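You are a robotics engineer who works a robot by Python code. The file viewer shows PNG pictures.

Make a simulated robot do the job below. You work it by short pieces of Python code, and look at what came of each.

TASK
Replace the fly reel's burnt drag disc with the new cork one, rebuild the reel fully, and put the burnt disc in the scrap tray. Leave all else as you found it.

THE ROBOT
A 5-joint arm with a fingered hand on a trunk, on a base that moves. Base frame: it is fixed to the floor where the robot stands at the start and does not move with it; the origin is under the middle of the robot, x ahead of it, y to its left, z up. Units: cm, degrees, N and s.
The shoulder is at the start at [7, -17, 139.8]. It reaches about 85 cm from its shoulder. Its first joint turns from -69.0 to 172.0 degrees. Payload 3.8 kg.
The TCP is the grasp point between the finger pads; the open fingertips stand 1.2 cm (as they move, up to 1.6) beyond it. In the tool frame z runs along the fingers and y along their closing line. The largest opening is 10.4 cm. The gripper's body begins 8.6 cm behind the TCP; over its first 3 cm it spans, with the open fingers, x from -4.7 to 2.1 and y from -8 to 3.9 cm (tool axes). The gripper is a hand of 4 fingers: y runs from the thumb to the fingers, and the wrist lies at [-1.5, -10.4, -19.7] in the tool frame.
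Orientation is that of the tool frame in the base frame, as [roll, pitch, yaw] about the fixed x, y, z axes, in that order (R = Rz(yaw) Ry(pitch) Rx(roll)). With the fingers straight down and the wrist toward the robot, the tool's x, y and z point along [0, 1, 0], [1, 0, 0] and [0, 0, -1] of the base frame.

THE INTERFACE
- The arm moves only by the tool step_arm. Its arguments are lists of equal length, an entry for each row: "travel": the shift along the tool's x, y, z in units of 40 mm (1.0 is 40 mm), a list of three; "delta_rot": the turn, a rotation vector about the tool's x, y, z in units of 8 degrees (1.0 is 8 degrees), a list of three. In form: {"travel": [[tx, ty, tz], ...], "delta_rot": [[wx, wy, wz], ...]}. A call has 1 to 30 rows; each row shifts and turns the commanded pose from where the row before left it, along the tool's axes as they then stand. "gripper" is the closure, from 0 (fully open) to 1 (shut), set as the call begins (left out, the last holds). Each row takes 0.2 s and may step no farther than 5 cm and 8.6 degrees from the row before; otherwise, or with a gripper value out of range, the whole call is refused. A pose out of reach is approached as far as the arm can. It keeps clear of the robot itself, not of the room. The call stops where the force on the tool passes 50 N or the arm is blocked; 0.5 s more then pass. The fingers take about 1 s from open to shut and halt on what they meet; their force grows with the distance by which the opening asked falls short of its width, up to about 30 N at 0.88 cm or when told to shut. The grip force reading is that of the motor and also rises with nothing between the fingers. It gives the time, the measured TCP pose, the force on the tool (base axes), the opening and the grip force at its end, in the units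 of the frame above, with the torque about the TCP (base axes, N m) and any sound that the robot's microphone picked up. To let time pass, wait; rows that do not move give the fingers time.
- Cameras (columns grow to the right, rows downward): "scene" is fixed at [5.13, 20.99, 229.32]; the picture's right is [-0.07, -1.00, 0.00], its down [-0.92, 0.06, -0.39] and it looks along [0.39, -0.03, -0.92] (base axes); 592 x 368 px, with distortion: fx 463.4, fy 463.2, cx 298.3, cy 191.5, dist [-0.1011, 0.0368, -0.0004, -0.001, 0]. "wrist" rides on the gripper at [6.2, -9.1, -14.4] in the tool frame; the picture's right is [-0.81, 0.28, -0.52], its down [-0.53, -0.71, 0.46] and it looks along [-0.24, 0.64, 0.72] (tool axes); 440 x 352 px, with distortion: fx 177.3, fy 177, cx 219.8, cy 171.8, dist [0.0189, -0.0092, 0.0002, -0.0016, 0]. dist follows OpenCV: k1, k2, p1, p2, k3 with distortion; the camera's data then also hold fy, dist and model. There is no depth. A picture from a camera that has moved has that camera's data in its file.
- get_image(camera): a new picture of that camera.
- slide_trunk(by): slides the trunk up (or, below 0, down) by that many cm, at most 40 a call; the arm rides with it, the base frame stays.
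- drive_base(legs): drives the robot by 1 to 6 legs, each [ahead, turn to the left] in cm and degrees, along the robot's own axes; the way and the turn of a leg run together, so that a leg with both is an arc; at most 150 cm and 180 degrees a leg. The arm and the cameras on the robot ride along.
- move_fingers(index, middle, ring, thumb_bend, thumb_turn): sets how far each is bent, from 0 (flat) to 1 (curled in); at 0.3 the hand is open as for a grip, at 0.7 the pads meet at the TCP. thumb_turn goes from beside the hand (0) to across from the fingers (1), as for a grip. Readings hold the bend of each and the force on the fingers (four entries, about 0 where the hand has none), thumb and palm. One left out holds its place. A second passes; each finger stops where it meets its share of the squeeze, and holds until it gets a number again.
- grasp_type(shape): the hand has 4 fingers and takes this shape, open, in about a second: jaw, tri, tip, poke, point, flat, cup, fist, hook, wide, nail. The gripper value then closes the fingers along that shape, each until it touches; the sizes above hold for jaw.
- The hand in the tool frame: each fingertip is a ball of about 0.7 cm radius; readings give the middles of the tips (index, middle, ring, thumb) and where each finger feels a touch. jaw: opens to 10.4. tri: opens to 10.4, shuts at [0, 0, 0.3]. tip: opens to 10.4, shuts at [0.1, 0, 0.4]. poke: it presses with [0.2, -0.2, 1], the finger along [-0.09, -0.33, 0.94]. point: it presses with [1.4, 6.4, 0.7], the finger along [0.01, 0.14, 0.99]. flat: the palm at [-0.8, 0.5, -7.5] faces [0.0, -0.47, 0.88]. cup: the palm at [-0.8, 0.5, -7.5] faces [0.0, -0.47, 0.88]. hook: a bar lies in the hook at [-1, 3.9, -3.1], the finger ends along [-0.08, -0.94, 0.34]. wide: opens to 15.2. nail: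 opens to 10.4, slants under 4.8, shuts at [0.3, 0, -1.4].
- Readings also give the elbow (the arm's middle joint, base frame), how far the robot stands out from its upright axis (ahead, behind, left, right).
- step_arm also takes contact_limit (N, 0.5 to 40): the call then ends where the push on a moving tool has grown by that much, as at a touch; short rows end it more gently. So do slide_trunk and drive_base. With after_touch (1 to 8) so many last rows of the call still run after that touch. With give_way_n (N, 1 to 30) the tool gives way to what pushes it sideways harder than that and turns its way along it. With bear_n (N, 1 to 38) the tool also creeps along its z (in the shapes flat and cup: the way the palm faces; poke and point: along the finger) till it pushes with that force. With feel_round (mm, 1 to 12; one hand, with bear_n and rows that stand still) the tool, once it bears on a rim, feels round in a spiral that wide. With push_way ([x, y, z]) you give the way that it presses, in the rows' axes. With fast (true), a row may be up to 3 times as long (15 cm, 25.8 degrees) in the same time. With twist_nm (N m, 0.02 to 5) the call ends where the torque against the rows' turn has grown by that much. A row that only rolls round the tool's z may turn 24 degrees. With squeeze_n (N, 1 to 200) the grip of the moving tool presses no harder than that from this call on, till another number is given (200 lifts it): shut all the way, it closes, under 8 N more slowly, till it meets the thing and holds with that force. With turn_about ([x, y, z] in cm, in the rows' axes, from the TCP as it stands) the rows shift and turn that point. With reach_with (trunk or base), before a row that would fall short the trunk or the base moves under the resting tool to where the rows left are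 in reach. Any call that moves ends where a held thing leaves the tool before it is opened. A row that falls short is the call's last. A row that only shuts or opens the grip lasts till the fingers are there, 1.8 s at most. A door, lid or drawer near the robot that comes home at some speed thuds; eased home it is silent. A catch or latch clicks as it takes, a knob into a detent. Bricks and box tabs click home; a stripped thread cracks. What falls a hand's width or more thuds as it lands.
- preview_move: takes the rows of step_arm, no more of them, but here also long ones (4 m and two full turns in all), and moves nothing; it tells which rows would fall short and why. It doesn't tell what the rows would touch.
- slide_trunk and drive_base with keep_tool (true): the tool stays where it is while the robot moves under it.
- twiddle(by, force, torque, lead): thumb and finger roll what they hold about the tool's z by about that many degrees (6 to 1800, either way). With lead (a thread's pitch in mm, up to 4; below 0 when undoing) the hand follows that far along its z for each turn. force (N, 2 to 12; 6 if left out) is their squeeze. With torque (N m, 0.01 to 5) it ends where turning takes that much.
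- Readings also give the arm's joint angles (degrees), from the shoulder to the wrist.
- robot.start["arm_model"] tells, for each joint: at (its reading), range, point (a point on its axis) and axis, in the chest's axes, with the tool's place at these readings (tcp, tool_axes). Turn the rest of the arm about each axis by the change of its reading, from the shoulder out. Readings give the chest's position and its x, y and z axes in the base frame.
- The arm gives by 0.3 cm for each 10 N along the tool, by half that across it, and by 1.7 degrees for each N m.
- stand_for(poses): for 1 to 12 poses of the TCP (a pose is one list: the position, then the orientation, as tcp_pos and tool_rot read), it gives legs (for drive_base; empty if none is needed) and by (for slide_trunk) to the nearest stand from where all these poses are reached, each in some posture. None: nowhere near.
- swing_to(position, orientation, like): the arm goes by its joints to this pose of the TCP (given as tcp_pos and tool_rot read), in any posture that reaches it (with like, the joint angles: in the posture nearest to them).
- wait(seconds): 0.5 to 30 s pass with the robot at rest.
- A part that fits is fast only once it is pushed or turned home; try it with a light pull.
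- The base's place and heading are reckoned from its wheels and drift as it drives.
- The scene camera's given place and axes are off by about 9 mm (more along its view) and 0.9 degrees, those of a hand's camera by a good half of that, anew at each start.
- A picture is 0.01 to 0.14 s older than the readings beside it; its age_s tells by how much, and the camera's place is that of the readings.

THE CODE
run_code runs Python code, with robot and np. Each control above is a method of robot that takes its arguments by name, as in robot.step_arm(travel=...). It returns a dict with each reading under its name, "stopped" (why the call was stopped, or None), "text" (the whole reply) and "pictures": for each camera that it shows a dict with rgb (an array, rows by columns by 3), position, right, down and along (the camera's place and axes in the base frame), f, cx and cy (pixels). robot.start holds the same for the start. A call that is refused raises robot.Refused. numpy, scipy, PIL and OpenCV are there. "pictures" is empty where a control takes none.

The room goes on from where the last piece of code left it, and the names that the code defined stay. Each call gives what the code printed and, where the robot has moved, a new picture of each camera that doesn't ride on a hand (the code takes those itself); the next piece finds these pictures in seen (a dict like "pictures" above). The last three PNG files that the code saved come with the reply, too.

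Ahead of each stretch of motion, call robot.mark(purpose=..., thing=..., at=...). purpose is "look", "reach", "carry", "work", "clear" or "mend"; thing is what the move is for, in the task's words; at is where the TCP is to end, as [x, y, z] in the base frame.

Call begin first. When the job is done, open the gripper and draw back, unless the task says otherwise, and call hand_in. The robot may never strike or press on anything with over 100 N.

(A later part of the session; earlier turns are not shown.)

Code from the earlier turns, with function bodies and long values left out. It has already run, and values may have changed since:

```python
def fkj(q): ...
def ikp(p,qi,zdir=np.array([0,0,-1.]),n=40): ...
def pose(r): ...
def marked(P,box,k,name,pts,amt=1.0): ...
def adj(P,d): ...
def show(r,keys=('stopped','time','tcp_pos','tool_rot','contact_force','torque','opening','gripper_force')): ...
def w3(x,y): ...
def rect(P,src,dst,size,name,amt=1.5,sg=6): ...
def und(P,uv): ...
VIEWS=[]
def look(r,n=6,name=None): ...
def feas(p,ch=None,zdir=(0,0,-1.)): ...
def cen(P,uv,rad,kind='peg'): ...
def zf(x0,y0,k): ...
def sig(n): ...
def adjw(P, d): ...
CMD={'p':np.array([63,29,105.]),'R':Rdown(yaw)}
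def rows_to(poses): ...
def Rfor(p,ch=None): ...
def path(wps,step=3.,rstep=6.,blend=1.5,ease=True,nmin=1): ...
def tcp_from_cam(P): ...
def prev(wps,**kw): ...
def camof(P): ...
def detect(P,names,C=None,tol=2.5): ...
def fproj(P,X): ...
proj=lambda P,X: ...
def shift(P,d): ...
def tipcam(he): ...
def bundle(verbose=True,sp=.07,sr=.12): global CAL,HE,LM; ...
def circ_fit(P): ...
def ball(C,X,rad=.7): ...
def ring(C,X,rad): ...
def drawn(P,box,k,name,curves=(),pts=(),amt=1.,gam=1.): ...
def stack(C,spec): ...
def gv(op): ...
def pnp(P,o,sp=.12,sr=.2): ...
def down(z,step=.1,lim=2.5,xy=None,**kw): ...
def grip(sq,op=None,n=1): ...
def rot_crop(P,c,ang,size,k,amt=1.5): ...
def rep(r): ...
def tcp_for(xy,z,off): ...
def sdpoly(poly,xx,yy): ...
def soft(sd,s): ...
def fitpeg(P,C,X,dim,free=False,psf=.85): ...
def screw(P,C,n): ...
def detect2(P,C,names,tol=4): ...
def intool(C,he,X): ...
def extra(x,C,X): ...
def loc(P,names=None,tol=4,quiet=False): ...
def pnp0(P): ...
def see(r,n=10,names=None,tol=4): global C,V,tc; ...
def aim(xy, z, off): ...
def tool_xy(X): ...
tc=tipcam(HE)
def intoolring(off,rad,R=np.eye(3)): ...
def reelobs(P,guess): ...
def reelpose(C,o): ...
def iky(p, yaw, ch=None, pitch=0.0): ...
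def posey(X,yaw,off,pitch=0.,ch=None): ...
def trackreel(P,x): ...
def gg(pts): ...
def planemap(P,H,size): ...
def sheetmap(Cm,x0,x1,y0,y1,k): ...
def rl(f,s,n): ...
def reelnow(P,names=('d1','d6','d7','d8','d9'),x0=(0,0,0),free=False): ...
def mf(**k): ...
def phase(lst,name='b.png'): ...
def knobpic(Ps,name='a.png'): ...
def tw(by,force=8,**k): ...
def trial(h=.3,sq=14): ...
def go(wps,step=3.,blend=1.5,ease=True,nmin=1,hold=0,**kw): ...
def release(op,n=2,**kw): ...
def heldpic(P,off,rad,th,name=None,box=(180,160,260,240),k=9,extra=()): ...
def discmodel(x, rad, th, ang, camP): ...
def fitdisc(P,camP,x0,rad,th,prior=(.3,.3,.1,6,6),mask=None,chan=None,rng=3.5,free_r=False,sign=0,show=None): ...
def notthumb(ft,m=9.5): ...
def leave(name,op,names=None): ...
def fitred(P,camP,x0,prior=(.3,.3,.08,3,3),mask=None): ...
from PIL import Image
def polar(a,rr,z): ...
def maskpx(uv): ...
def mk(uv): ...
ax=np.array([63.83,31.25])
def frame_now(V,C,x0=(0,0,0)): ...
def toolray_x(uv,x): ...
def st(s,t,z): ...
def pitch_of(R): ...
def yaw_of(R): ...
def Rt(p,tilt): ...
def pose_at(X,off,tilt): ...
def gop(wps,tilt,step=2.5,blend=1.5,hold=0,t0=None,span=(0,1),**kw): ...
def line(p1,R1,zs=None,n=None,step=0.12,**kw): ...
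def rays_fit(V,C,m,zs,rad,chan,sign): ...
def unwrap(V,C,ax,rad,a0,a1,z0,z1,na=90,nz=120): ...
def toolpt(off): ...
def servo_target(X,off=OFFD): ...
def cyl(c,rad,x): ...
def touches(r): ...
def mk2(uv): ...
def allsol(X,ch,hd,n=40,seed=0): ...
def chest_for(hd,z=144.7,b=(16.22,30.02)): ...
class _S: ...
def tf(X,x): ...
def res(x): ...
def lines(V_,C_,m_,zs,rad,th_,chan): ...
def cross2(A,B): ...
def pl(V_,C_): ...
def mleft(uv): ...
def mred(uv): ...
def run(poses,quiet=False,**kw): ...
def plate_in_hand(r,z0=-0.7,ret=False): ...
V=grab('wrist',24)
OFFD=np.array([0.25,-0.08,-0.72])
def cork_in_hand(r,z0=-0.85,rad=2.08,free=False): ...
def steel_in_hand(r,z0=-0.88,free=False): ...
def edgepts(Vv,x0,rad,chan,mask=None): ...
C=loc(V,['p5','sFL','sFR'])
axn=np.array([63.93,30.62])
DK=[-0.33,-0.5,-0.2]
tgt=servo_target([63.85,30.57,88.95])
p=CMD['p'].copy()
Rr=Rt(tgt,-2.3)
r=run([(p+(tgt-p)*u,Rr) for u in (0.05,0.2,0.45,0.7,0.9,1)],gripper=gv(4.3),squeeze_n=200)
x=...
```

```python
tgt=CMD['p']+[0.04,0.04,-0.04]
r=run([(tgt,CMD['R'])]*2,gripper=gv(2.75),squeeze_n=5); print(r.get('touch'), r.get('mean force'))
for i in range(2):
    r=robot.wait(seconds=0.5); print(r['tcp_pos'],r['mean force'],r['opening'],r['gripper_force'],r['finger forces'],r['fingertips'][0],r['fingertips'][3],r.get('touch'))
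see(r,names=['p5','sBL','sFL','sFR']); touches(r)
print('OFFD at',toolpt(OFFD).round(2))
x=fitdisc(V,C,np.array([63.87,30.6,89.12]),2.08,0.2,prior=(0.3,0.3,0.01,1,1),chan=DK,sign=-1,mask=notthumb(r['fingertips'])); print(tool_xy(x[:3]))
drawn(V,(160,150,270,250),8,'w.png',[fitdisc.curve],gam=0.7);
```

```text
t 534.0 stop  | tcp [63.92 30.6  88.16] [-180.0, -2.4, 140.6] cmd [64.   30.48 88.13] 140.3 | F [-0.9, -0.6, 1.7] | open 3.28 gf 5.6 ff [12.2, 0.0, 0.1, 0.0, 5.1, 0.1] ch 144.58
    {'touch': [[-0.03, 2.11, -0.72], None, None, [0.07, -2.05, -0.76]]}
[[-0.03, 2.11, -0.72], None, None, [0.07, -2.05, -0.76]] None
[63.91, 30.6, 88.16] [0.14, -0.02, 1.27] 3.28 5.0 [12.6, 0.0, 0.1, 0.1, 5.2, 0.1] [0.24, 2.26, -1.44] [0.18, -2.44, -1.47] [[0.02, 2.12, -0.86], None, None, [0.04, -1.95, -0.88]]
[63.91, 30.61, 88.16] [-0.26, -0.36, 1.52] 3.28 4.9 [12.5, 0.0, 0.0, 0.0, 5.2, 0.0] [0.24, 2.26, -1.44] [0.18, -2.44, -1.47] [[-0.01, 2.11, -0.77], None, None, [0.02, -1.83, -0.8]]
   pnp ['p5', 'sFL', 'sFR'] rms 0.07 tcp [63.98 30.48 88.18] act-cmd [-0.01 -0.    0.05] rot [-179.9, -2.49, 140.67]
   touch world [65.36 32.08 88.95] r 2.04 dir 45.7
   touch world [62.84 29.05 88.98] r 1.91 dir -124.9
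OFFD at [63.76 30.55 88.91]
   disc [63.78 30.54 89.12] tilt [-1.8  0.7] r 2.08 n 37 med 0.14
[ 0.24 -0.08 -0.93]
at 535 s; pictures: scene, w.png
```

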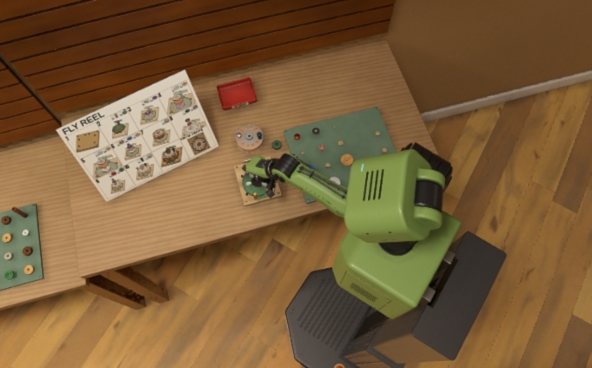

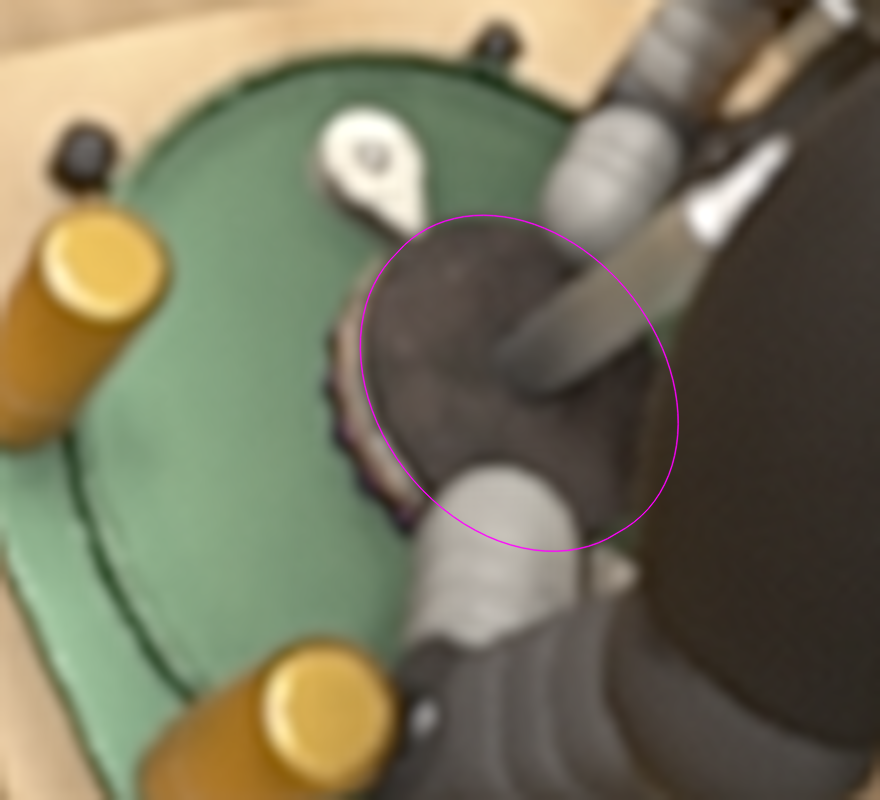

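```python
robot.mark(purpose="carry",thing="burnt drag disc",at=[64.0,30.48,89.4])
r=line(CMD['p']+[0.02,0,1.25],CMD['R'],step=0.2)
print(r['fingertips'],r.get('touch'))
for i in range(2):
    r=robot.wait(seconds=0.5); print(r['tcp_pos'],r['mean force'],r['opening'],r['gripper_force'],r['finger forces'],r['fingertips'][0],r['fingertips'][3],r.get('touch'))
see(r,names=['p5','sBL','sFL','sFR']); touches(r)
def burnt_in_hand(r,z0=-0.92):
    return fitdisc(V,tc,np.array([0.25,-0.05,z0,0,0]),2.08,0.2,prior=(0.5,0.5,0.01,30,30),chan=DK,sign=-1,mask=notthumb(r['fingertips']))
x=burnt_in_hand(r)
drawn(V,(160,150,270,250),8,'w.png',[fitdisc.curve],gam=0.7);
```

```text
t 536.2 stop stopped in row 4: the held thing left the tool; the commanded pose is  | tcp [63.86 30.35 88.52] [-179.8, -2.4, 140.6] cmd [63.86 30.35 88.52] 140.6 | F [-0.5, -0.5, 0.3] | open 2.71 gf 0.1 ff [0.1, 0.0, 0.0, 0.1, 0.5, 0.0] ch 144.58
    {'touch': [None, None, None, [-0.14, -1.53, -0.68]]}
[[0.19, 2.1, -1.42], [-0.9, -0.44, -4.72], [-2.47, -0.65, -5.62], [0.17, -2.21, -1.41]] [None, None, None, [-0.14, -1.53, -0.68]]
[63.84, 30.34, 88.5] [-0.29, -0.84, -0.47] 2.72 0.0 [0.0, 0.0, 0.0, 0.0, 1.3, 0.0] [0.19, 2.1, -1.42] [0.19, -2.14, -1.5] [None, None, None, [-0.16, -1.58, -0.7]]
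[63.83, 30.34, 88.5] [-0.71, -1.3, -0.46] 2.72 0.0 [0.1, 0.0, 0.0, 0.0, 1.3, 0.0] [0.19, 2.1, -1.42] [0.19, -2.14, -1.5] [None, None, None, [-0.17, -1.63, -0.77]]
   pnp ['p5', 'sFL', 'sFR'] rms 0.08 tcp [63.98 30.38 88.46] act-cmd [ 0.12  0.03 -0.06] rot [-179.8, -2.43, 140.63]
   touch world [63.11 28.99 89.22] r 1.83 dir -116.8
   disc [ 0.33  0.03 -0.92] tilt [4.1 0.7] r 2.08 n 36 med 0.10
at 538 s; pictures: scene, w.png
```

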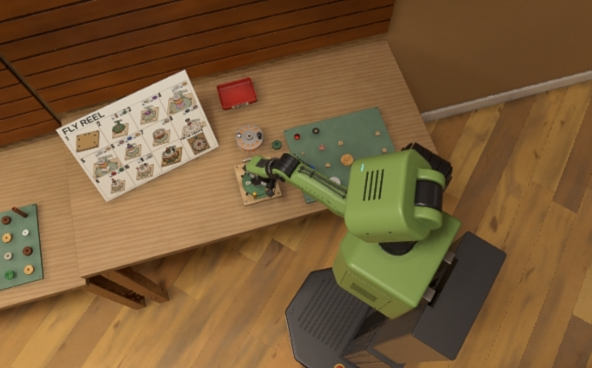

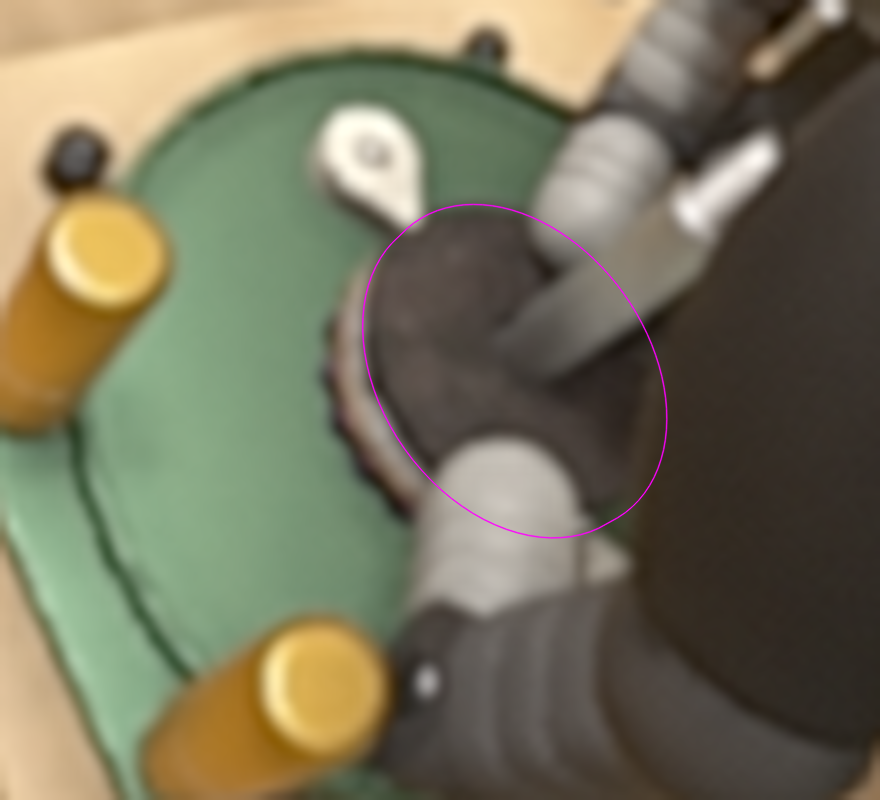

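```python
for i,Vv in enumerate(VIEWS[-16:]): print(i-16,Vv['r']['time'],Vv['C']['position'].round(2),list(Vv['o']),proj(Vv['C'],[63.9,30.6,89.1])[0].round(1))
```

```text
-16 500.8 [ 54.27  26.83 102.58] ['p5', 'sFL', 'sFR'] [222.3 197.9]
-15 502.3 [ 54.27  26.8  102.62] ['p5', 'sFL', 'sFR'] [222.  197.8]
-14 503.4 [ 54.25  26.76 102.76] ['p5', 'sFL', 'sFR'] [221.3 198. ]
-13 504.3 [ 54.18  26.75 102.66] ['p5', 'sFL', 'sFR'] [222.4 197.4]
-12 507.2 [ 54.1   26.7  102.53] ['p5', 'sFL', 'sFR'] [223.7 196.5]
-11 510.1 [ 54.07  26.69 103.7 ] ['p5', 'sFL', 'sFR'] [218.2 200.7]
-10 516.7 [ 50.68   3.82 102.3 ] ['mFL', 'p10'] [146.4  23.9]
-9 518.2 [ 50.91   3.88 101.25] ['mFL', 'p10'] [146.   15.4]
-8 519.6 [ 50.94   3.94 101.13] ['mFL', 'p10'] [146.1  13.7]
-7 525.2 [ 54.04  26.82 102.89] ['p5', 'sFL', 'sFR'] [223.3 199.2]
-6 526.2 [ 54.07  26.7  102.26] ['p5', 'sFL', 'sFR'] [225.6 195.2]
-5 528.5 [ 54.15  26.77 102.29] ['p5', 'sFL', 'sFR'] [225.1 196.1]
-4 531.1 [ 54.12  26.66 103.53] ['p5', 'sBL', 'sFL', 'sFR'] [218.5 199.8]
-3 532.8 [ 54.02  26.66 102.42] ['p5', 'sFL', 'sFR'] [224.9 195.5]
-2 535.1 [ 54.02  26.71 102.37] ['p5', 'sFL', 'sFR'] [225.5 196. ]
-1 537.4 [ 54.03  26.64 102.65] ['p5', 'sFL', 'sFR'] [223.7 196.1]
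at 538 s; pictures: none, as the robot has not moved
```

```python
import matplotlib; matplotlib.use('Agg'); import matplotlib.pyplot as plt
fig,ax=plt.subplots(3,2,figsize=(15,13))
sel=[VIEWS[-10]]+[v for v in VIEWS if 491<=v['r']['time']<492.5][:2]
for j,Vv in enumerate(sel):
    Cc=loc(Vv,['sFR','mFL','p11','p10','sFL','sBR'],5); 
    c0=[63.87,30.6] if j==0 else [64.1,30.7]
    if j==0:
        x=fitdisc(Vv,Cc,np.array([63.87,30.6,89.12]),2.08,0.2,prior=(0.3,0.3,0.01,0.3,0.3),chan=DK,sign=-1)
    u=proj(Cc,[c0[0],c0[1],89.0])[0].round().astype(int)
    im=drawn(Vv,(u[0]-22,max(0,u[1]-16),u[0]+22,u[1]+16),12,None,[ring(Cc,[c0[0],c0[1],89.12 if j==0 else 89.36],2.08)],gam=0.6)
    ax[j,0].imshow(im)
    a=np.degrees(np.arctan2(Cc['position'][1]-c0[1],Cc['position'][0]-c0[0]))
    U,Z=unwrap(Vv,Cc,c0,2.08,a-5,a+35,87.9,89.8)
    for c,col in enumerate('rgb'): ax[j,1].plot(Z,U[...,c].mean(1),col)
    ax[j,1].grid(); ax[j,1].set_xticks(np.arange(87.9,89.81,0.1)); ax[j,1].tick_params(axis='x',rotation=90)
plt.tight_layout(); plt.savefig('w.png',dpi=80); plt.close()
```

```text
Traceback (most recent call last):
  File "code235", line 1, in <module>
    import matplotlib; matplotlib.use('Agg'); import matplotlib.pyplot as plt
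    ^^^^^^^^^^^^^^^^^
ModuleNotFoundError: No module named 'matplotlib'
at 538 s; pictures: none, as the robot has not moved
```

```python
sel=[VIEWS[-10]]+[v for v in VIEWS if 491<=v['r']['time']<492.5][:2]
ims=[];prof=[]
for j,Vv in enumerate(sel):
    Cc=loc(Vv,['sFR','mFL','p11','p10','sFL','sBR'],5); 
    c0=[63.87,30.6] if j==0 else [64.1,30.7]
    if j==0:
        x=fitdisc(Vv,Cc,np.array([63.87,30.6,89.12]),2.08,0.2,prior=(0.3,0.3,0.01,0.3,0.3),chan=DK,sign=-1)
    u=proj(Cc,[c0[0],c0[1],89.0])[0].round().astype(int)
    im=drawn(Vv,(u[0]-22,u[1]-16,u[0]+22,u[1]+16),12,None,[ring(Cc,[c0[0],c0[1],89.12 if j==0 else 89.36],2.08)],gam=0.6)
    ims.append(im)
    a=np.degrees(np.arctan2(Cc['position'][1]-c0[1],Cc['position'][0]-c0[0]))
    U,Z=unwrap(Vv,Cc,c0,2.08,a-5,a+35,87.9,89.8,nz=39); prof.append(U.mean(1))
for i,z in enumerate(Z): print('%.2f'%z,*[p[i].round().astype(int) for p in prof])
Image.fromarray(np.vstack([np.hstack(ims[:2]),np.hstack([ims[2],ims[2]*0])])).save('w.png')
```

```text
pnp ['mFL', 'p10'] rms 0.02 tcp [61.45  5.1  88.27] act-cmd [ -2.41 -25.25  -0.25] rot [-179.96, -1.02, 128.29]
   disc [63.97 30.47 89.12] tilt [ 0.6 -4.5] r 2.08 n 68 med 0.31
   pnp ['sFR', 'mFL', 'p11'] rms 0.08 tcp [59.85 12.15 88.91] act-cmd [ -4.01 -18.2    0.39] rot [-179.92, -7.29, 124.22]
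   pnp ['sFR', 'mFL', 'p11', 'sFL'] rms 0.11 tcp [59.77 11.92 88.06] act-cmd [ -4.09 -18.43  -0.46] rot [179.69, -7.69, 123.86]
89.80 [60 50 45] [155 142 129] [157 144 131]
89.75 [61 52 46] [155 143 130] [158 146 132]
89.70 [63 53 47] [155 143 130] [159 147 133]
89.65 [64 54 48] [155 143 130] [159 147 134]
89.60 [65 55 49] [153 142 130] [159 147 134]
89.55 [66 56 50] [149 139 127] [156 145 132]
89.50 [67 57 50] [143 133 122] [151 140 129]
89.45 [67 57 51] [135 125 115] [143 133 122]
89.40 [67 57 51] [123 115 105] [132 122 112]
89.35 [65 56 50] [109 101  92] [117 108  98]
89.30 [62 53 47] [92 85 77] [100  92  83]
89.25 [56 47 42] [76 70 62] [81 74 66]
89.20 [49 42 37] [61 55 49] [63 57 50]
89.15 [45 38 33] [51 45 39] [49 43 36]
89.10 [46 39 34] [47 41 35] [40 34 28]
89.05 [52 45 41] [48 42 36] [38 33 27]
89.00 [62 55 50] [54 47 41] [42 36 31]
88.95 [73 66 60] [60 53 46] [48 42 36]
88.90 [80 72 66] [64 56 49] [54 47 41]
88.85 [83 74 67] [66 57 49] [57 49 43]
88.80 [81 71 64] [65 55 47] [57 49 42]
88.75 [75 64 56] [62 51 43] [55 45 39]
88.70 [68 55 48] [58 46 39] [51 41 35]
88.65 [60 46 40] [53 40 34] [47 36 31]
88.60 [54 39 35] [48 35 31] [43 31 27]
88.55 [50 33 32] [44 30 28] [40 27 25]
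88.50 [47 30 31] [39 26 25] [36 23 23]
88.45 [45 27 31] [35 22 23] [33 20 21]
88.40 [42 25 31] [31 19 21] [30 17 20]
88.35 [39 22 30] [27 16 19] [27 15 19]
88.30 [36 20 28] [25 16 19] [24 14 18]
88.25 [33 19 26] [24 17 19] [22 14 18]
88.20 [32 19 25] [25 21 21] [22 16 18]
88.15 [32 22 25] [28 26 24] [24 20 21]
88.10 [35 28 28] [32 32 28] [27 26 24]
88.05 [39 35 31] [35 38 32] [31 33 28]
88.00 [43 42 35] [39 44 35] [36 40 32]
87.95 [47 49 39] [43 50 38] [40 46 36]
87.90 [50 55 42] [45 54 41] [43 52 39]
at 538 s; pictures: w.png
```

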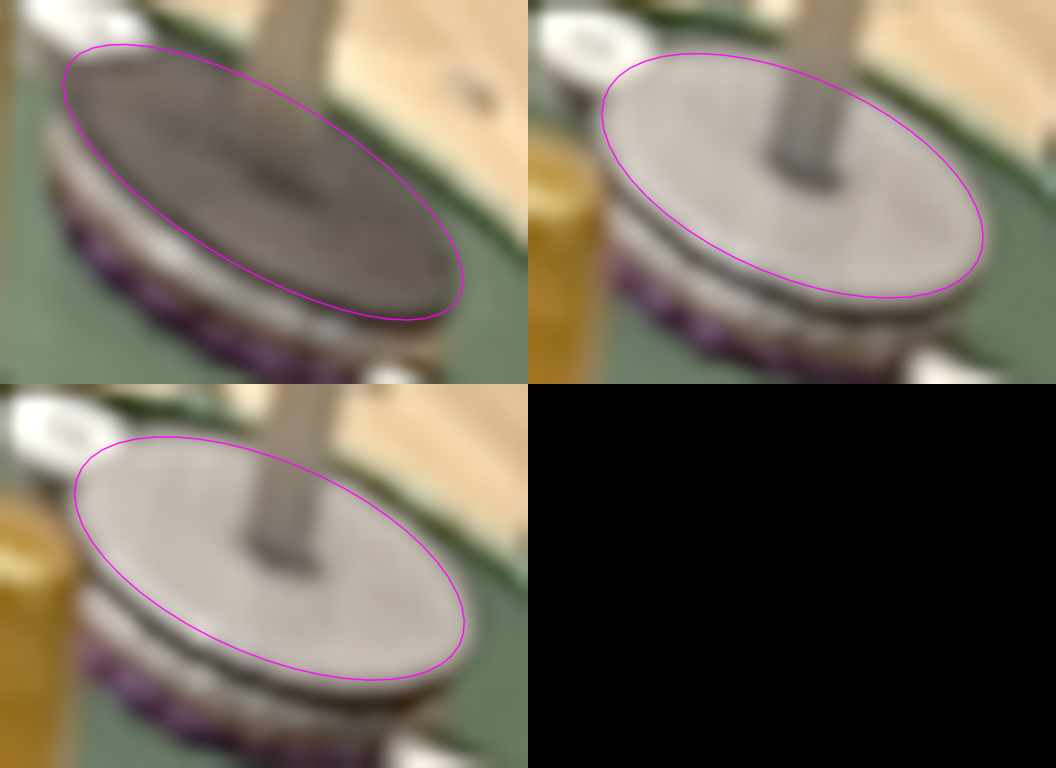

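```python
C=loc(V,['p5','sFL','sFR'])
tgt=CMD['p']+(np.array([64.02,30.46,88.19])-C['tp']); print(tgt)
robot.mark(purpose="mend",thing="burnt drag disc",at=list(tgt))
p=CMD['p'].copy(); Rr=Rt(tgt,-2.3)
r=run([(p+(tgt-p)*u,Rr) for u in (0.0,0.3,0.7,1)],gripper=gv(4.2),squeeze_n=200)
see(r,names=['p5','sBL','sFL','sFR'])
x=fitdisc(V,C,np.array([63.87,30.6,89.2]),2.08,0.24,prior=(0.3,0.3,0.01,1,1),chan=DK,sign=-1,mask=notthumb(r['fingertips'])); print(tool_xy(x[:3]),r['fingertips'])
drawn(V,(160,150,270,250),8,'w.png',[fitdisc.curve,ring(C,[axn[0],axn[1],89.2],0.42)],gam=0.7);
```

```text
pnp ['p5', 'sFL', 'sFR'] rms 0.08 tcp [63.98 30.38 88.46] act-cmd [ 0.12  0.03 -0.06] rot [-179.8, -2.43, 140.63]
[63.89862777 30.43180411 88.25424529]
t 539.0 stop  | tcp [63.86 30.51 88.23] [-179.8, -2.5, 140.6] cmd [63.9  30.43 88.25] 140.4 | F [0.1, -0.6, 0.0] | open 4.31 gf 0.0 ff [0.1, 0.0, 0.0, 0.1, 0.0, 0.1] ch 144.58
   pnp ['p5', 'sFL', 'sFR'] rms 0.08 tcp [64.05 30.52 88.23] act-cmd [ 0.15  0.09 -0.03] rot [-179.77, -2.45, 140.67]
   disc [63.83 30.59 89.2 ] tilt [-0.8  3.4] r 2.08 n 42 med 0.11
[ 0.26 -0.09 -0.96] [[0.13, 2.81, -1.45], [-0.9, -0.44, -4.72], [-2.5, -0.73, -5.6], [0.17, -2.84, -1.48]]
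at 539 s; pictures: scene, w.png
```

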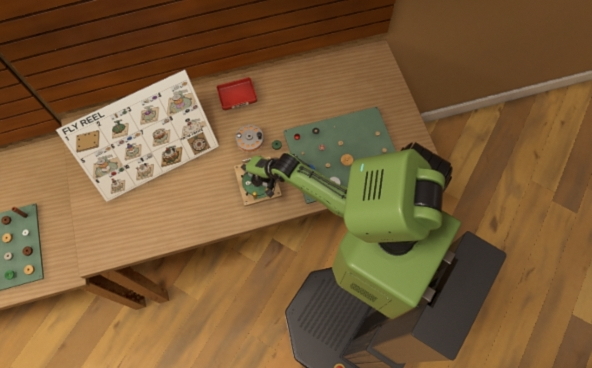

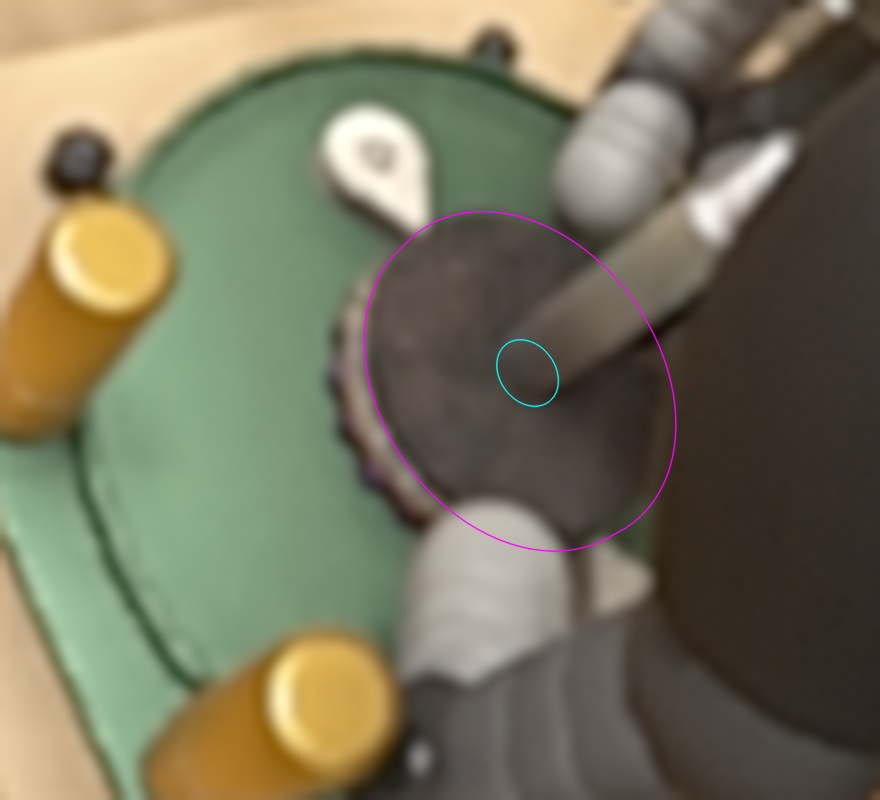

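```python
def st(r): print(r['tcp_pos'],r.get('mean force',r['contact_force']),r['opening'],r['gripper_force'],r['finger forces'],r['fingertips'][0],r['fingertips'][3],r.get('touch'))
tgt=CMD['p']+[0,0,-0.03]
r=run([(tgt,CMD['R'])]*2,gripper=gv(2.7),squeeze_n=5,quiet=True); st(r)
for i in range(2):
    r=robot.wait(seconds=0.5); st(r)
see(r,names=['p5','sBL','sFL','sFR']); touches(r)
x=fitdisc(V,C,np.array([63.87,30.6,89.2]),2.08,0.24,prior=(0.3,0.3,0.01,1,1),chan=DK,sign=-1,mask=notthumb(r['fingertips'])); print(tool_xy(x[:3]))
drawn(V,(160,150,270,250),8,'w.png',[fitdisc.curve],gam=0.7);
```

```text
[63.89, 30.51, 88.27] [1.4, 2.1, -0.6] 3.34 4.9 [1.8, 0.0, 0.0, 0.0, 0.0, 0.0] [0.2, 2.33, -1.39] [0.17, -2.42, -1.56] [[0.11, 1.93, -0.86], None, None, None]
[63.91, 30.53, 88.23] [1.58, 1.67, 0.65] 2.76 4.4 [0.2, 0.0, 0.1, 0.0, 0.5, 0.1] [0.29, 1.89, -1.46] [0.12, -2.15, -1.65] [[0.4, 1.76, -0.77], None, None, [-0.05, -2.09, -0.83]]
[63.86, 30.55, 88.25] [0.28, -0.19, 1.53] 2.41 1.3 [1.0, 0.0, 0.0, 0.0, 1.5, 0.0] [0.29, 1.88, -1.49] [0.21, -1.99, -1.68] [[0.57, 1.71, -0.76], None, None, [-0.07, -1.78, -0.79]]
   pnp ['p5', 'sFL', 'sFR'] rms 0.07 tcp [64.06 30.55 88.24] act-cmd [0.16 0.12 0.02] rot [-179.81, -2.5, 140.68]
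   touch world [64.73 32.21 89.02] r 1.78 dir 63.4
   touch world [63.01 29.11 89.03] r 1.77 dir -121.2
   disc [63.63 30.53 89.2 ] tilt [-0.2  5.7] r 2.08 n 37 med 0.18
[ 0.36 -0.28 -0.94]
at 541 s; pictures: scene, w.png
```

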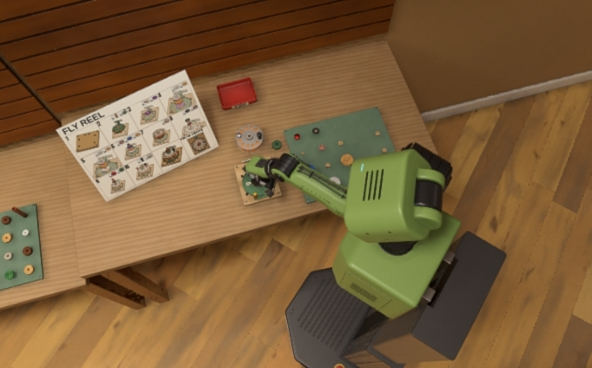

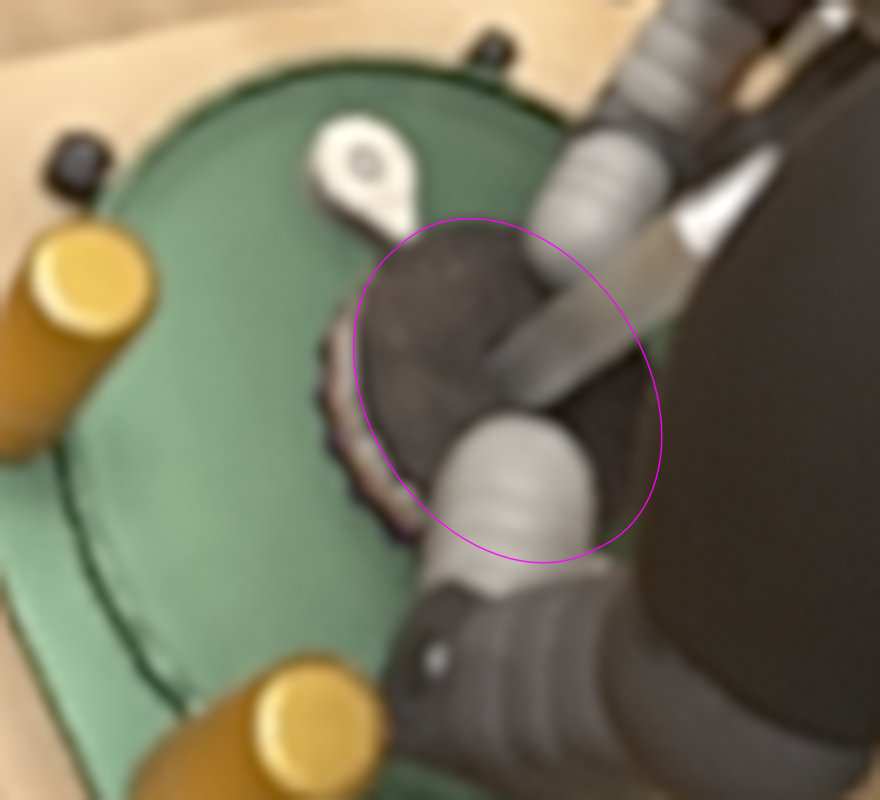

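```python
robot.mark(purpose="carry",thing="burnt drag disc",at=[63.85,30.38,89.5])
r=line(CMD['p']+[-0.05,-0.05,1.3],CMD['R'],step=0.15); st(r)
for i in range(2):
    r=robot.wait(seconds=0.5); st(r)
see(r,names=['p5','sBL','sFL','sFR']); touches(r)
x=burnt_in_hand(r)
drawn(V,(160,150,270,250),8,'w.png',[fitdisc.curve],gam=0.7);
```

```text
t 542.5 stop stopped in row 4: the held thing left the tool; the commanded pose is  | tcp [63.93 30.46 88.4 ] [-179.8, -2.2, 140.6] cmd [63.93 30.46 88.4 ] 140.6 | F [0.5, -0.6, 0.3] | open 2.68 gf 0.0 ff [0.3, 0.0, 0.0, 0.0, 0.1, 0.0] ch 144.58
    {'touch': [[0.59, 1.7, -0.69], None, None, None]}
[63.93, 30.46, 88.4] [0.5, -0.6, 0.3] 2.68 0.0 [0.3, 0.0, 0.0, 0.0, 0.1, 0.0] [0.23, 2.14, -1.33] [0.21, -2.09, -1.49] [[0.59, 1.7, -0.69], None, None, None]
[63.93, 30.45, 88.4] [0.14, -0.19, 0.21] 2.68 0.1 [0.4, 0.1, 0.0, 0.0, 0.1, 0.0] [0.23, 2.14, -1.33] [0.21, -2.09, -1.49] [[0.61, 1.75, -0.65], None, None, None]
[63.93, 30.44, 88.4] [-0.32, 0.44, 0.09] 2.68 0.1 [0.5, 0.0, 0.1, 0.1, 0.0, 0.0] [0.23, 2.14, -1.33] [0.21, -2.09, -1.49] [[0.57, 1.67, -0.65], None, None, None]
   pnp ['p5', 'sFL', 'sFR'] rms 0.09 tcp [64.05 30.46 88.41] act-cmd [0.12 0.   0.01] rot [-179.86, -2.42, 140.65]
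   touch world [64.69 32.1  89.08] r 1.66 dir 62.8
   disc [ 0.44 -0.3  -0.92] tilt [4.1 2.1] r 2.08 n 37 med 0.15
at 544 s; pictures: scene, w.png
```

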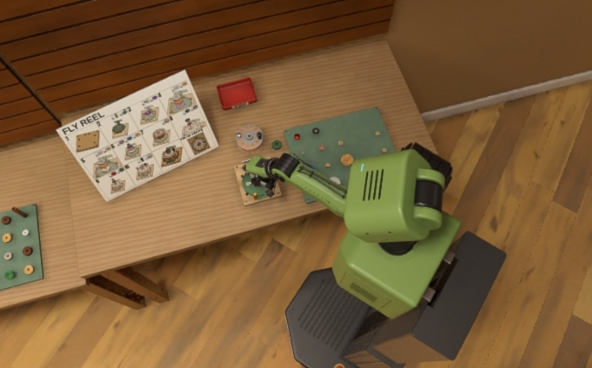

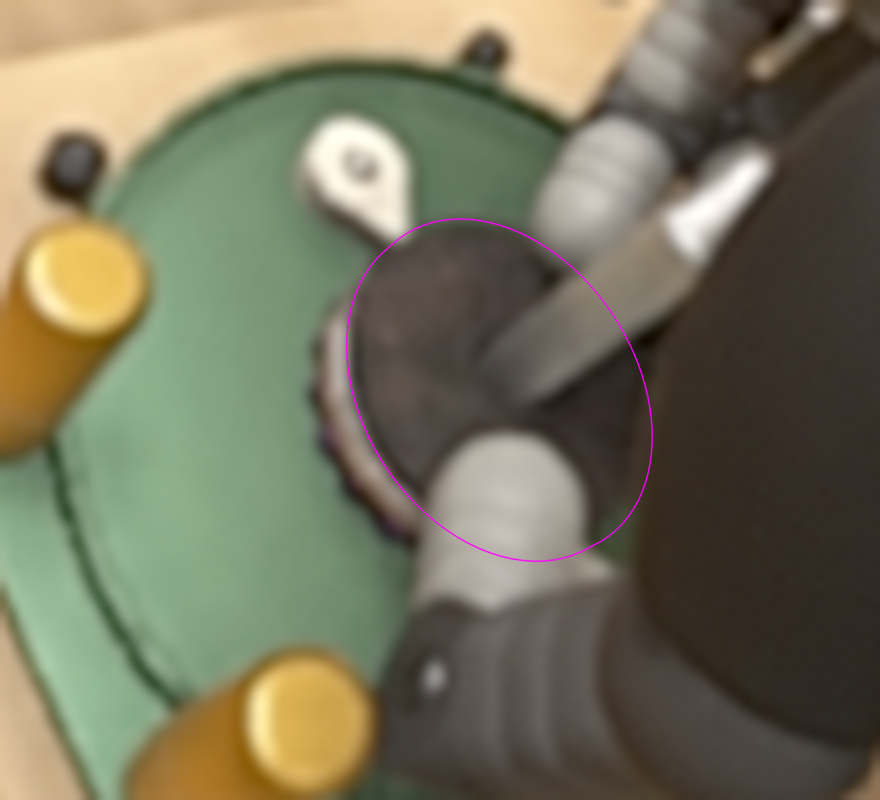

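```python
r=line(CMD['p']+[-0.1,-0.06,1.0],CMD['R'],step=0.2); st(r)
r=robot.wait(seconds=0.5); st(r)
see(r,names=['p5','sBL','sFL','sFR']); touches(r)
drawn(V,(160,150,270,250),8,'w.png',[],gam=0.7);
```

```text
t 545.0 stop  | tcp [63.96 30.44 89.61] [-179.7, -2.4, 140.6] cmd [63.83 30.4  89.4 ] 140.5 | F [0.2, -0.6, 0.0] | open 2.68 gf 0.0 ff [0.0, 0.0, 0.0, 0.0, 0.0, 0.0] ch 144.58
[63.96, 30.44, 89.61] [0.2, -0.6, 0.0] 2.68 0.0 [0.0, 0.0, 0.0, 0.0, 0.0, 0.0] [0.23, 2.14, -1.33] [0.21, -2.09, -1.49] None
[63.95, 30.44, 89.6] [-0.09, -0.02, 0.05] 2.68 0.1 [0.0, 0.1, 0.1, 0.0, 0.0, 0.0] [0.23, 2.14, -1.33] [0.21, -2.09, -1.49] None
   pnp ['p5', 'sFL', 'sFR'] rms 0.10 tcp [64.02 30.49 89.47] act-cmd [0.19 0.09 0.07] rot [-179.84, -2.44, 140.67]
at 546 s; pictures: scene, w.png
```

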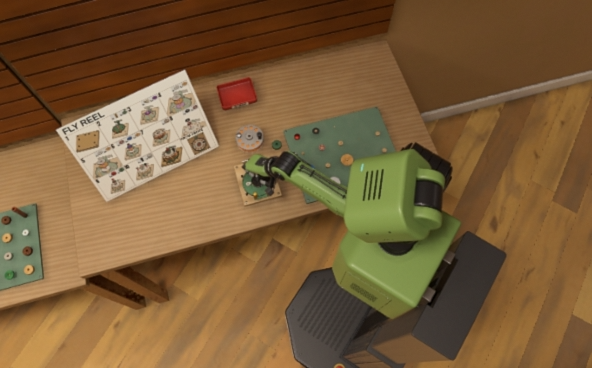

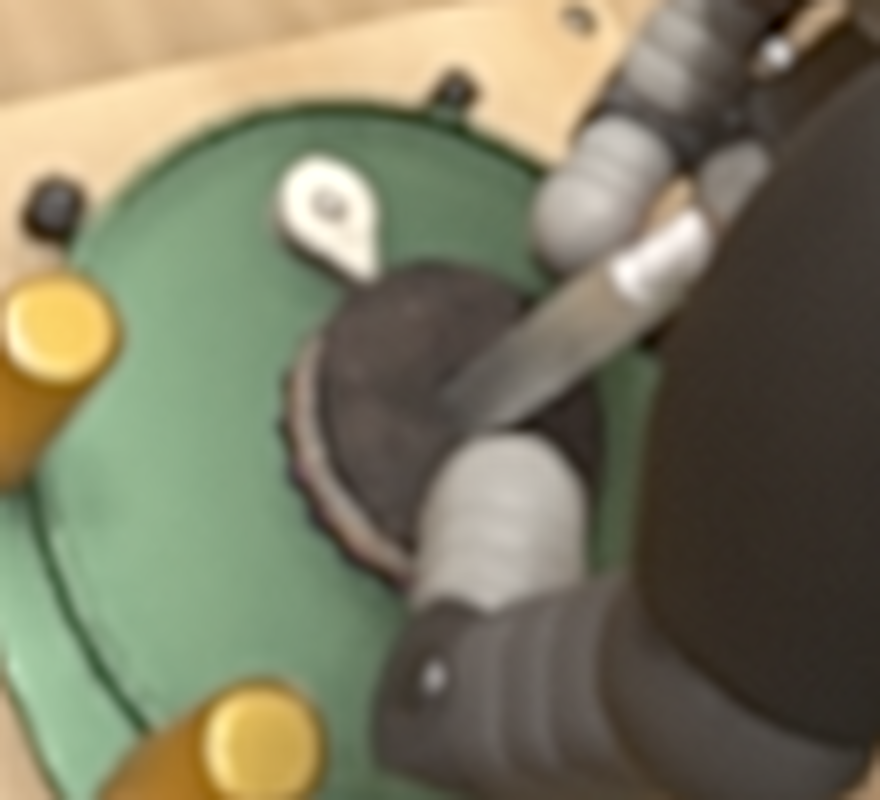

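```python
x=fitdisc(V,C,np.array([63.75,30.55,89.1]),2.08,0.24,prior=(0.3,0.3,0.01,0.3,0.3),chan=DK,sign=-1,mask=notthumb(r['fingertips'])); print(tool_xy(x[:3]))
cu=fitdisc.curve
a2,th,o=frame_now(V,C)
cur=[cu]+[ring(C,[63.8,30.55,z],0.42 if z<92.4 else 0.36) for z in (89.1,91,92.5)]
drawn(V,(170,160,260,240),10,'w.png',cur,gam=0.7);
```

```text
disc [63.73 30.59 89.1 ] tilt [-0.   3.8] r 2.08 n 65 med 0.17
[ 0.26 -0.1   0.38]
   disc [58.35 31.63 91.1 ] tilt [ 0.  -0.1] r 0.50 n 90 med 0.06
   disc [59.28 27.47 91.1 ] tilt [-0.1 -0.1] r 0.50 n 88 med 0.16
frame axis [63.94 30.76] turn 1.0 dist 4.25 4.27
at 546 s; pictures: w.png
```

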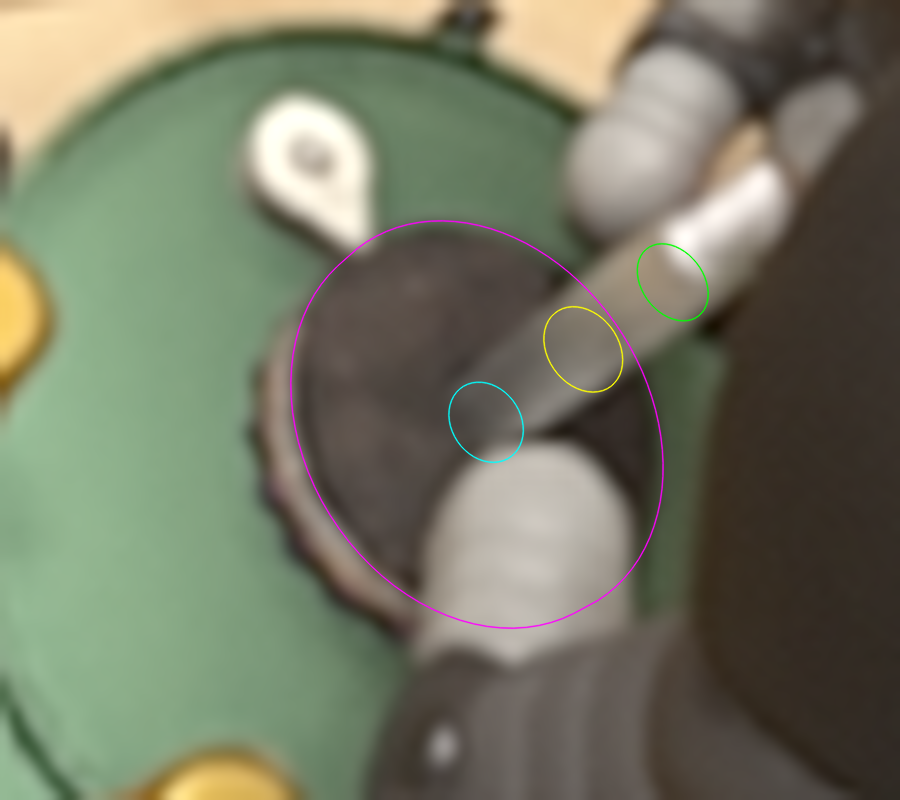

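```python
axn=np.array([63.85,30.66])
tgt=CMD['p']+(np.array([64.07,30.61,88.13])-C['tp']); print(tgt)
robot.mark(purpose="mend",thing="burnt drag disc",at=list(tgt))
p=CMD['p'].copy(); Rr=Rt(tgt,-2.4)
r=run([(p+(tgt-p)*u,Rr) for u in (0.05,0.2,0.45,0.7,0.9,1,1)],gripper=gv(4.2),squeeze_n=200)
see(r,names=['p5','sBL','sFL','sFR'])
x=fitdisc(V,C,np.array([63.8,30.6,89.1]),2.08,0.24,prior=(0.3,0.3,0.01,0.3,0.3),chan=DK,sign=-1,mask=notthumb(r['fingertips'])); print(tool_xy(x[:3]),r['fingertips'])
drawn(V,(160,150,270,250),8,'w.png',[fitdisc.curve,ring(C,[axn[0],axn[1],89.1],0.42)],gam=0.7);
```

```text
[63.88478185 30.51522847 88.05950797]
t 547.2 stop  | tcp [63.83 30.44 87.95] [-179.7, -2.4, 140.6] cmd [63.88 30.52 88.06] 140.3 | F [-1.3, -0.2, -0.5] | open 4.25 gf 0.2 ff [0.0, 0.1, 0.1, 0.0, 0.1, 0.1] ch 144.58
   pnp ['p5', 'sFL', 'sFR'] rms 0.10 tcp [63.96 30.48 87.97] act-cmd [ 0.08 -0.03 -0.09] rot [-179.71, -2.5, 140.68]
   disc [63.75 30.55 89.1 ] tilt [-0.2  0.1] r 2.08 n 39 med 0.19
[ 0.25 -0.09 -1.12] [[0.2, 2.8, -1.31], [-0.91, -0.39, -4.63], [-2.52, -0.69, -5.56], [0.12, -2.88, -1.54]]
at 547 s; pictures: scene, w.png
```

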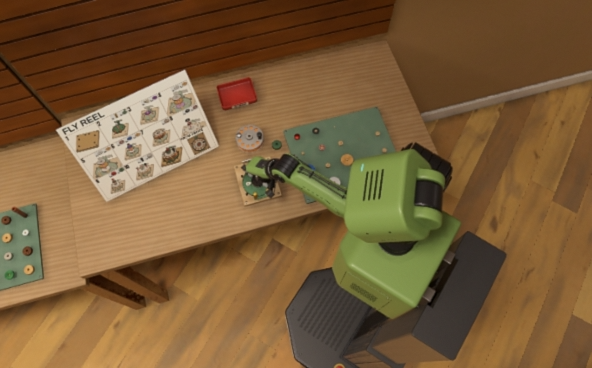

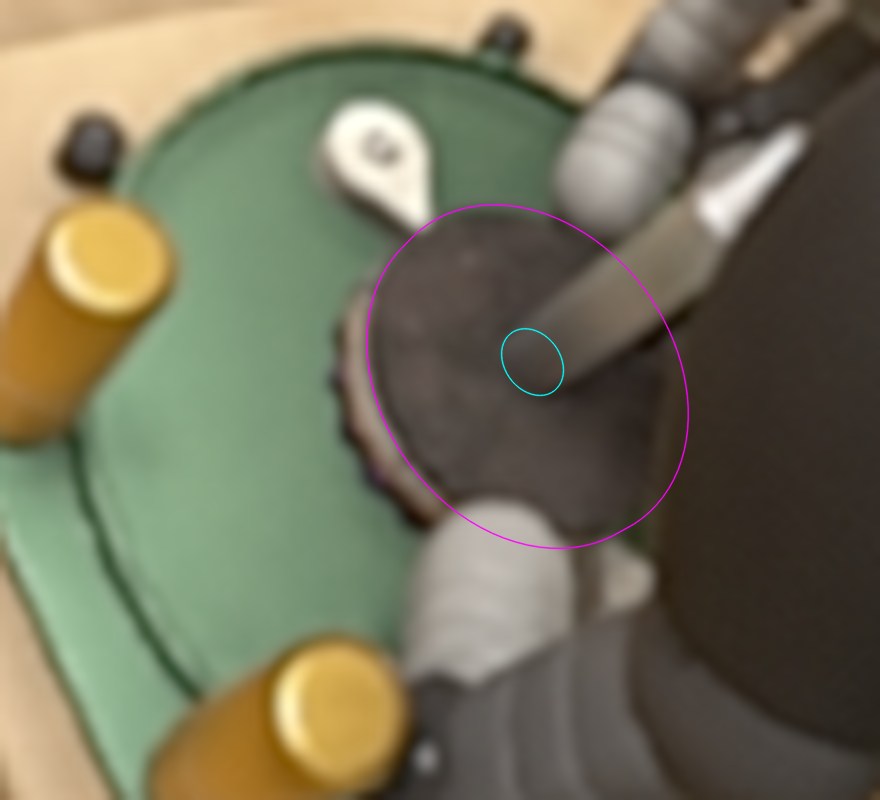

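```python
def trim(T,names,tolz=0.025,tolxy=0.12,n=4,g=0.85,**kw):
    global r
    for i in range(n):
        e=np.array(T)-C['tp']
        if abs(e[2])<tolz and np.linalg.norm(e[:2])<tolxy: break
        if np.linalg.norm(e[:2])<tolxy*0.7: e[:2]=0
        r=run([(CMD['p']+g*e,CMD['R'])]*2,quiet=True,**kw)
        see(r,names=names)
    return C['tp']
NR=['p5','sBL','sFL','sFR']
trim([64.06,30.58,88.125],NR)
x=fitdisc(V,C,np.array([63.8,30.6,89.1]),2.08,0.24,prior=(0.3,0.3,0.01,0.3,0.3),chan=DK,sign=-1,mask=notthumb(r['fingertips'])); print(tool_xy(x[:3]),r['fingertips'])
```

```text
pnp ['p5', 'sFL', 'sFR'] rms 0.08 tcp [64.09 30.6  88.09] act-cmd [ 0.13  0.   -0.1 ] rot [-179.88, -2.45, 140.68]
   pnp ['p5', 'sFL', 'sFR'] rms 0.07 tcp [64.1  30.59 88.12] act-cmd [ 0.13 -0.01 -0.1 ] rot [-179.84, -2.45, 140.67]
   disc [63.78 30.54 89.1 ] tilt [-0.2  0.1] r 2.08 n 39 med 0.16
[ 0.26 -0.25 -0.96] [[0.2, 2.8, -1.31], [-0.91, -0.39, -4.63], [-2.52, -0.69, -5.56], [0.12, -2.88, -1.54]]
at 549 s; pictures: scene
```

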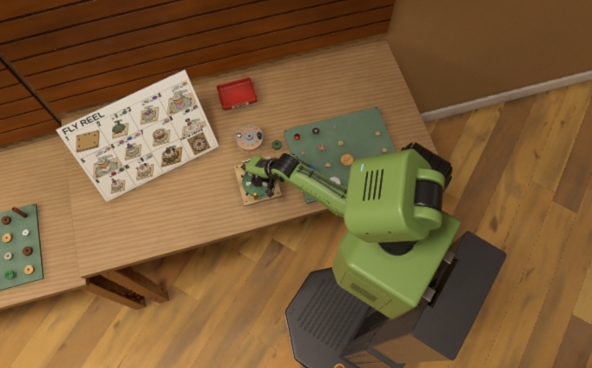

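```python
r=run([(CMD['p'],CMD['R'])]*2,gripper=gv(3.0),squeeze_n=5,quiet=True); st(r)
for i in range(3):
    r=robot.wait(seconds=0.5); st(r)
see(r,names=NR); touches(r)
x=fitdisc(V,C,np.array([63.8,30.6,89.1]),2.08,0.24,prior=(0.3,0.3,0.01,1,1),chan=DK,sign=-1,mask=notthumb(r['fingertips'])); print(tool_xy(x[:3]))
drawn(V,(160,150,270,250),8,'w.png',[fitdisc.curve],gam=0.7);
```

```text
[63.99, 30.61, 88.19] [0.39, 0.08, 0.65] 3.44 5.0 [5.2, 0.0, 0.0, 0.0, 5.4, 0.0] [0.23, 2.43, -1.39] [0.26, -2.75, -1.45] [[-0.25, 1.99, -0.81], None, None, [-0.21, -2.08, -0.66]]
[63.98, 30.61, 88.19] [0.23, -0.4, 1.53] 3.39 5.3 [5.5, 0.0, 0.1, 0.1, 5.5, 0.1] [0.22, 2.41, -1.29] [0.26, -2.75, -1.45] [[-0.23, 2.04, -0.82], None, None, [-0.18, -2.13, -0.75]]
[63.98, 30.62, 88.18] [0.63, 0.26, 1.29] 3.27 5.1 [3.5, 0.0, 0.0, 0.0, 2.9, 0.0] [0.22, 2.37, -1.41] [0.25, -2.55, -1.56] [[-0.19, 1.96, -0.78], None, None, [-0.18, -2.13, -0.76]]
[64.18, 30.68, 88.21] [1.15, 1.31, 1.82] 2.9 2.6 [3.4, 0.0, 0.0, 0.0, 1.6, 0.1] [0.17, 2.16, -1.34] [0.24, -2.1, -1.53] [[-0.16, 1.87, -0.82], None, None, [0.0, -2.22, -0.79]]
   pnp ['p5', 'sFL', 'sFR'] rms 0.08 tcp [64.19 30.69 88.24] act-cmd [0.22 0.1  0.02] rot [-179.8, -2.41, 140.67]
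   touch world [65.53 32.02 89.05] r 2.16 dir 39.0
   touch world [62.81 28.96 89.04] r 1.99 dir -121.4
   disc [63.73 30.53 89.1 ] tilt [-0.6  1.5] r 2.08 n 41 med 0.19
[ 0.29 -0.42 -0.85]
at 552 s; pictures: scene, w.png
```

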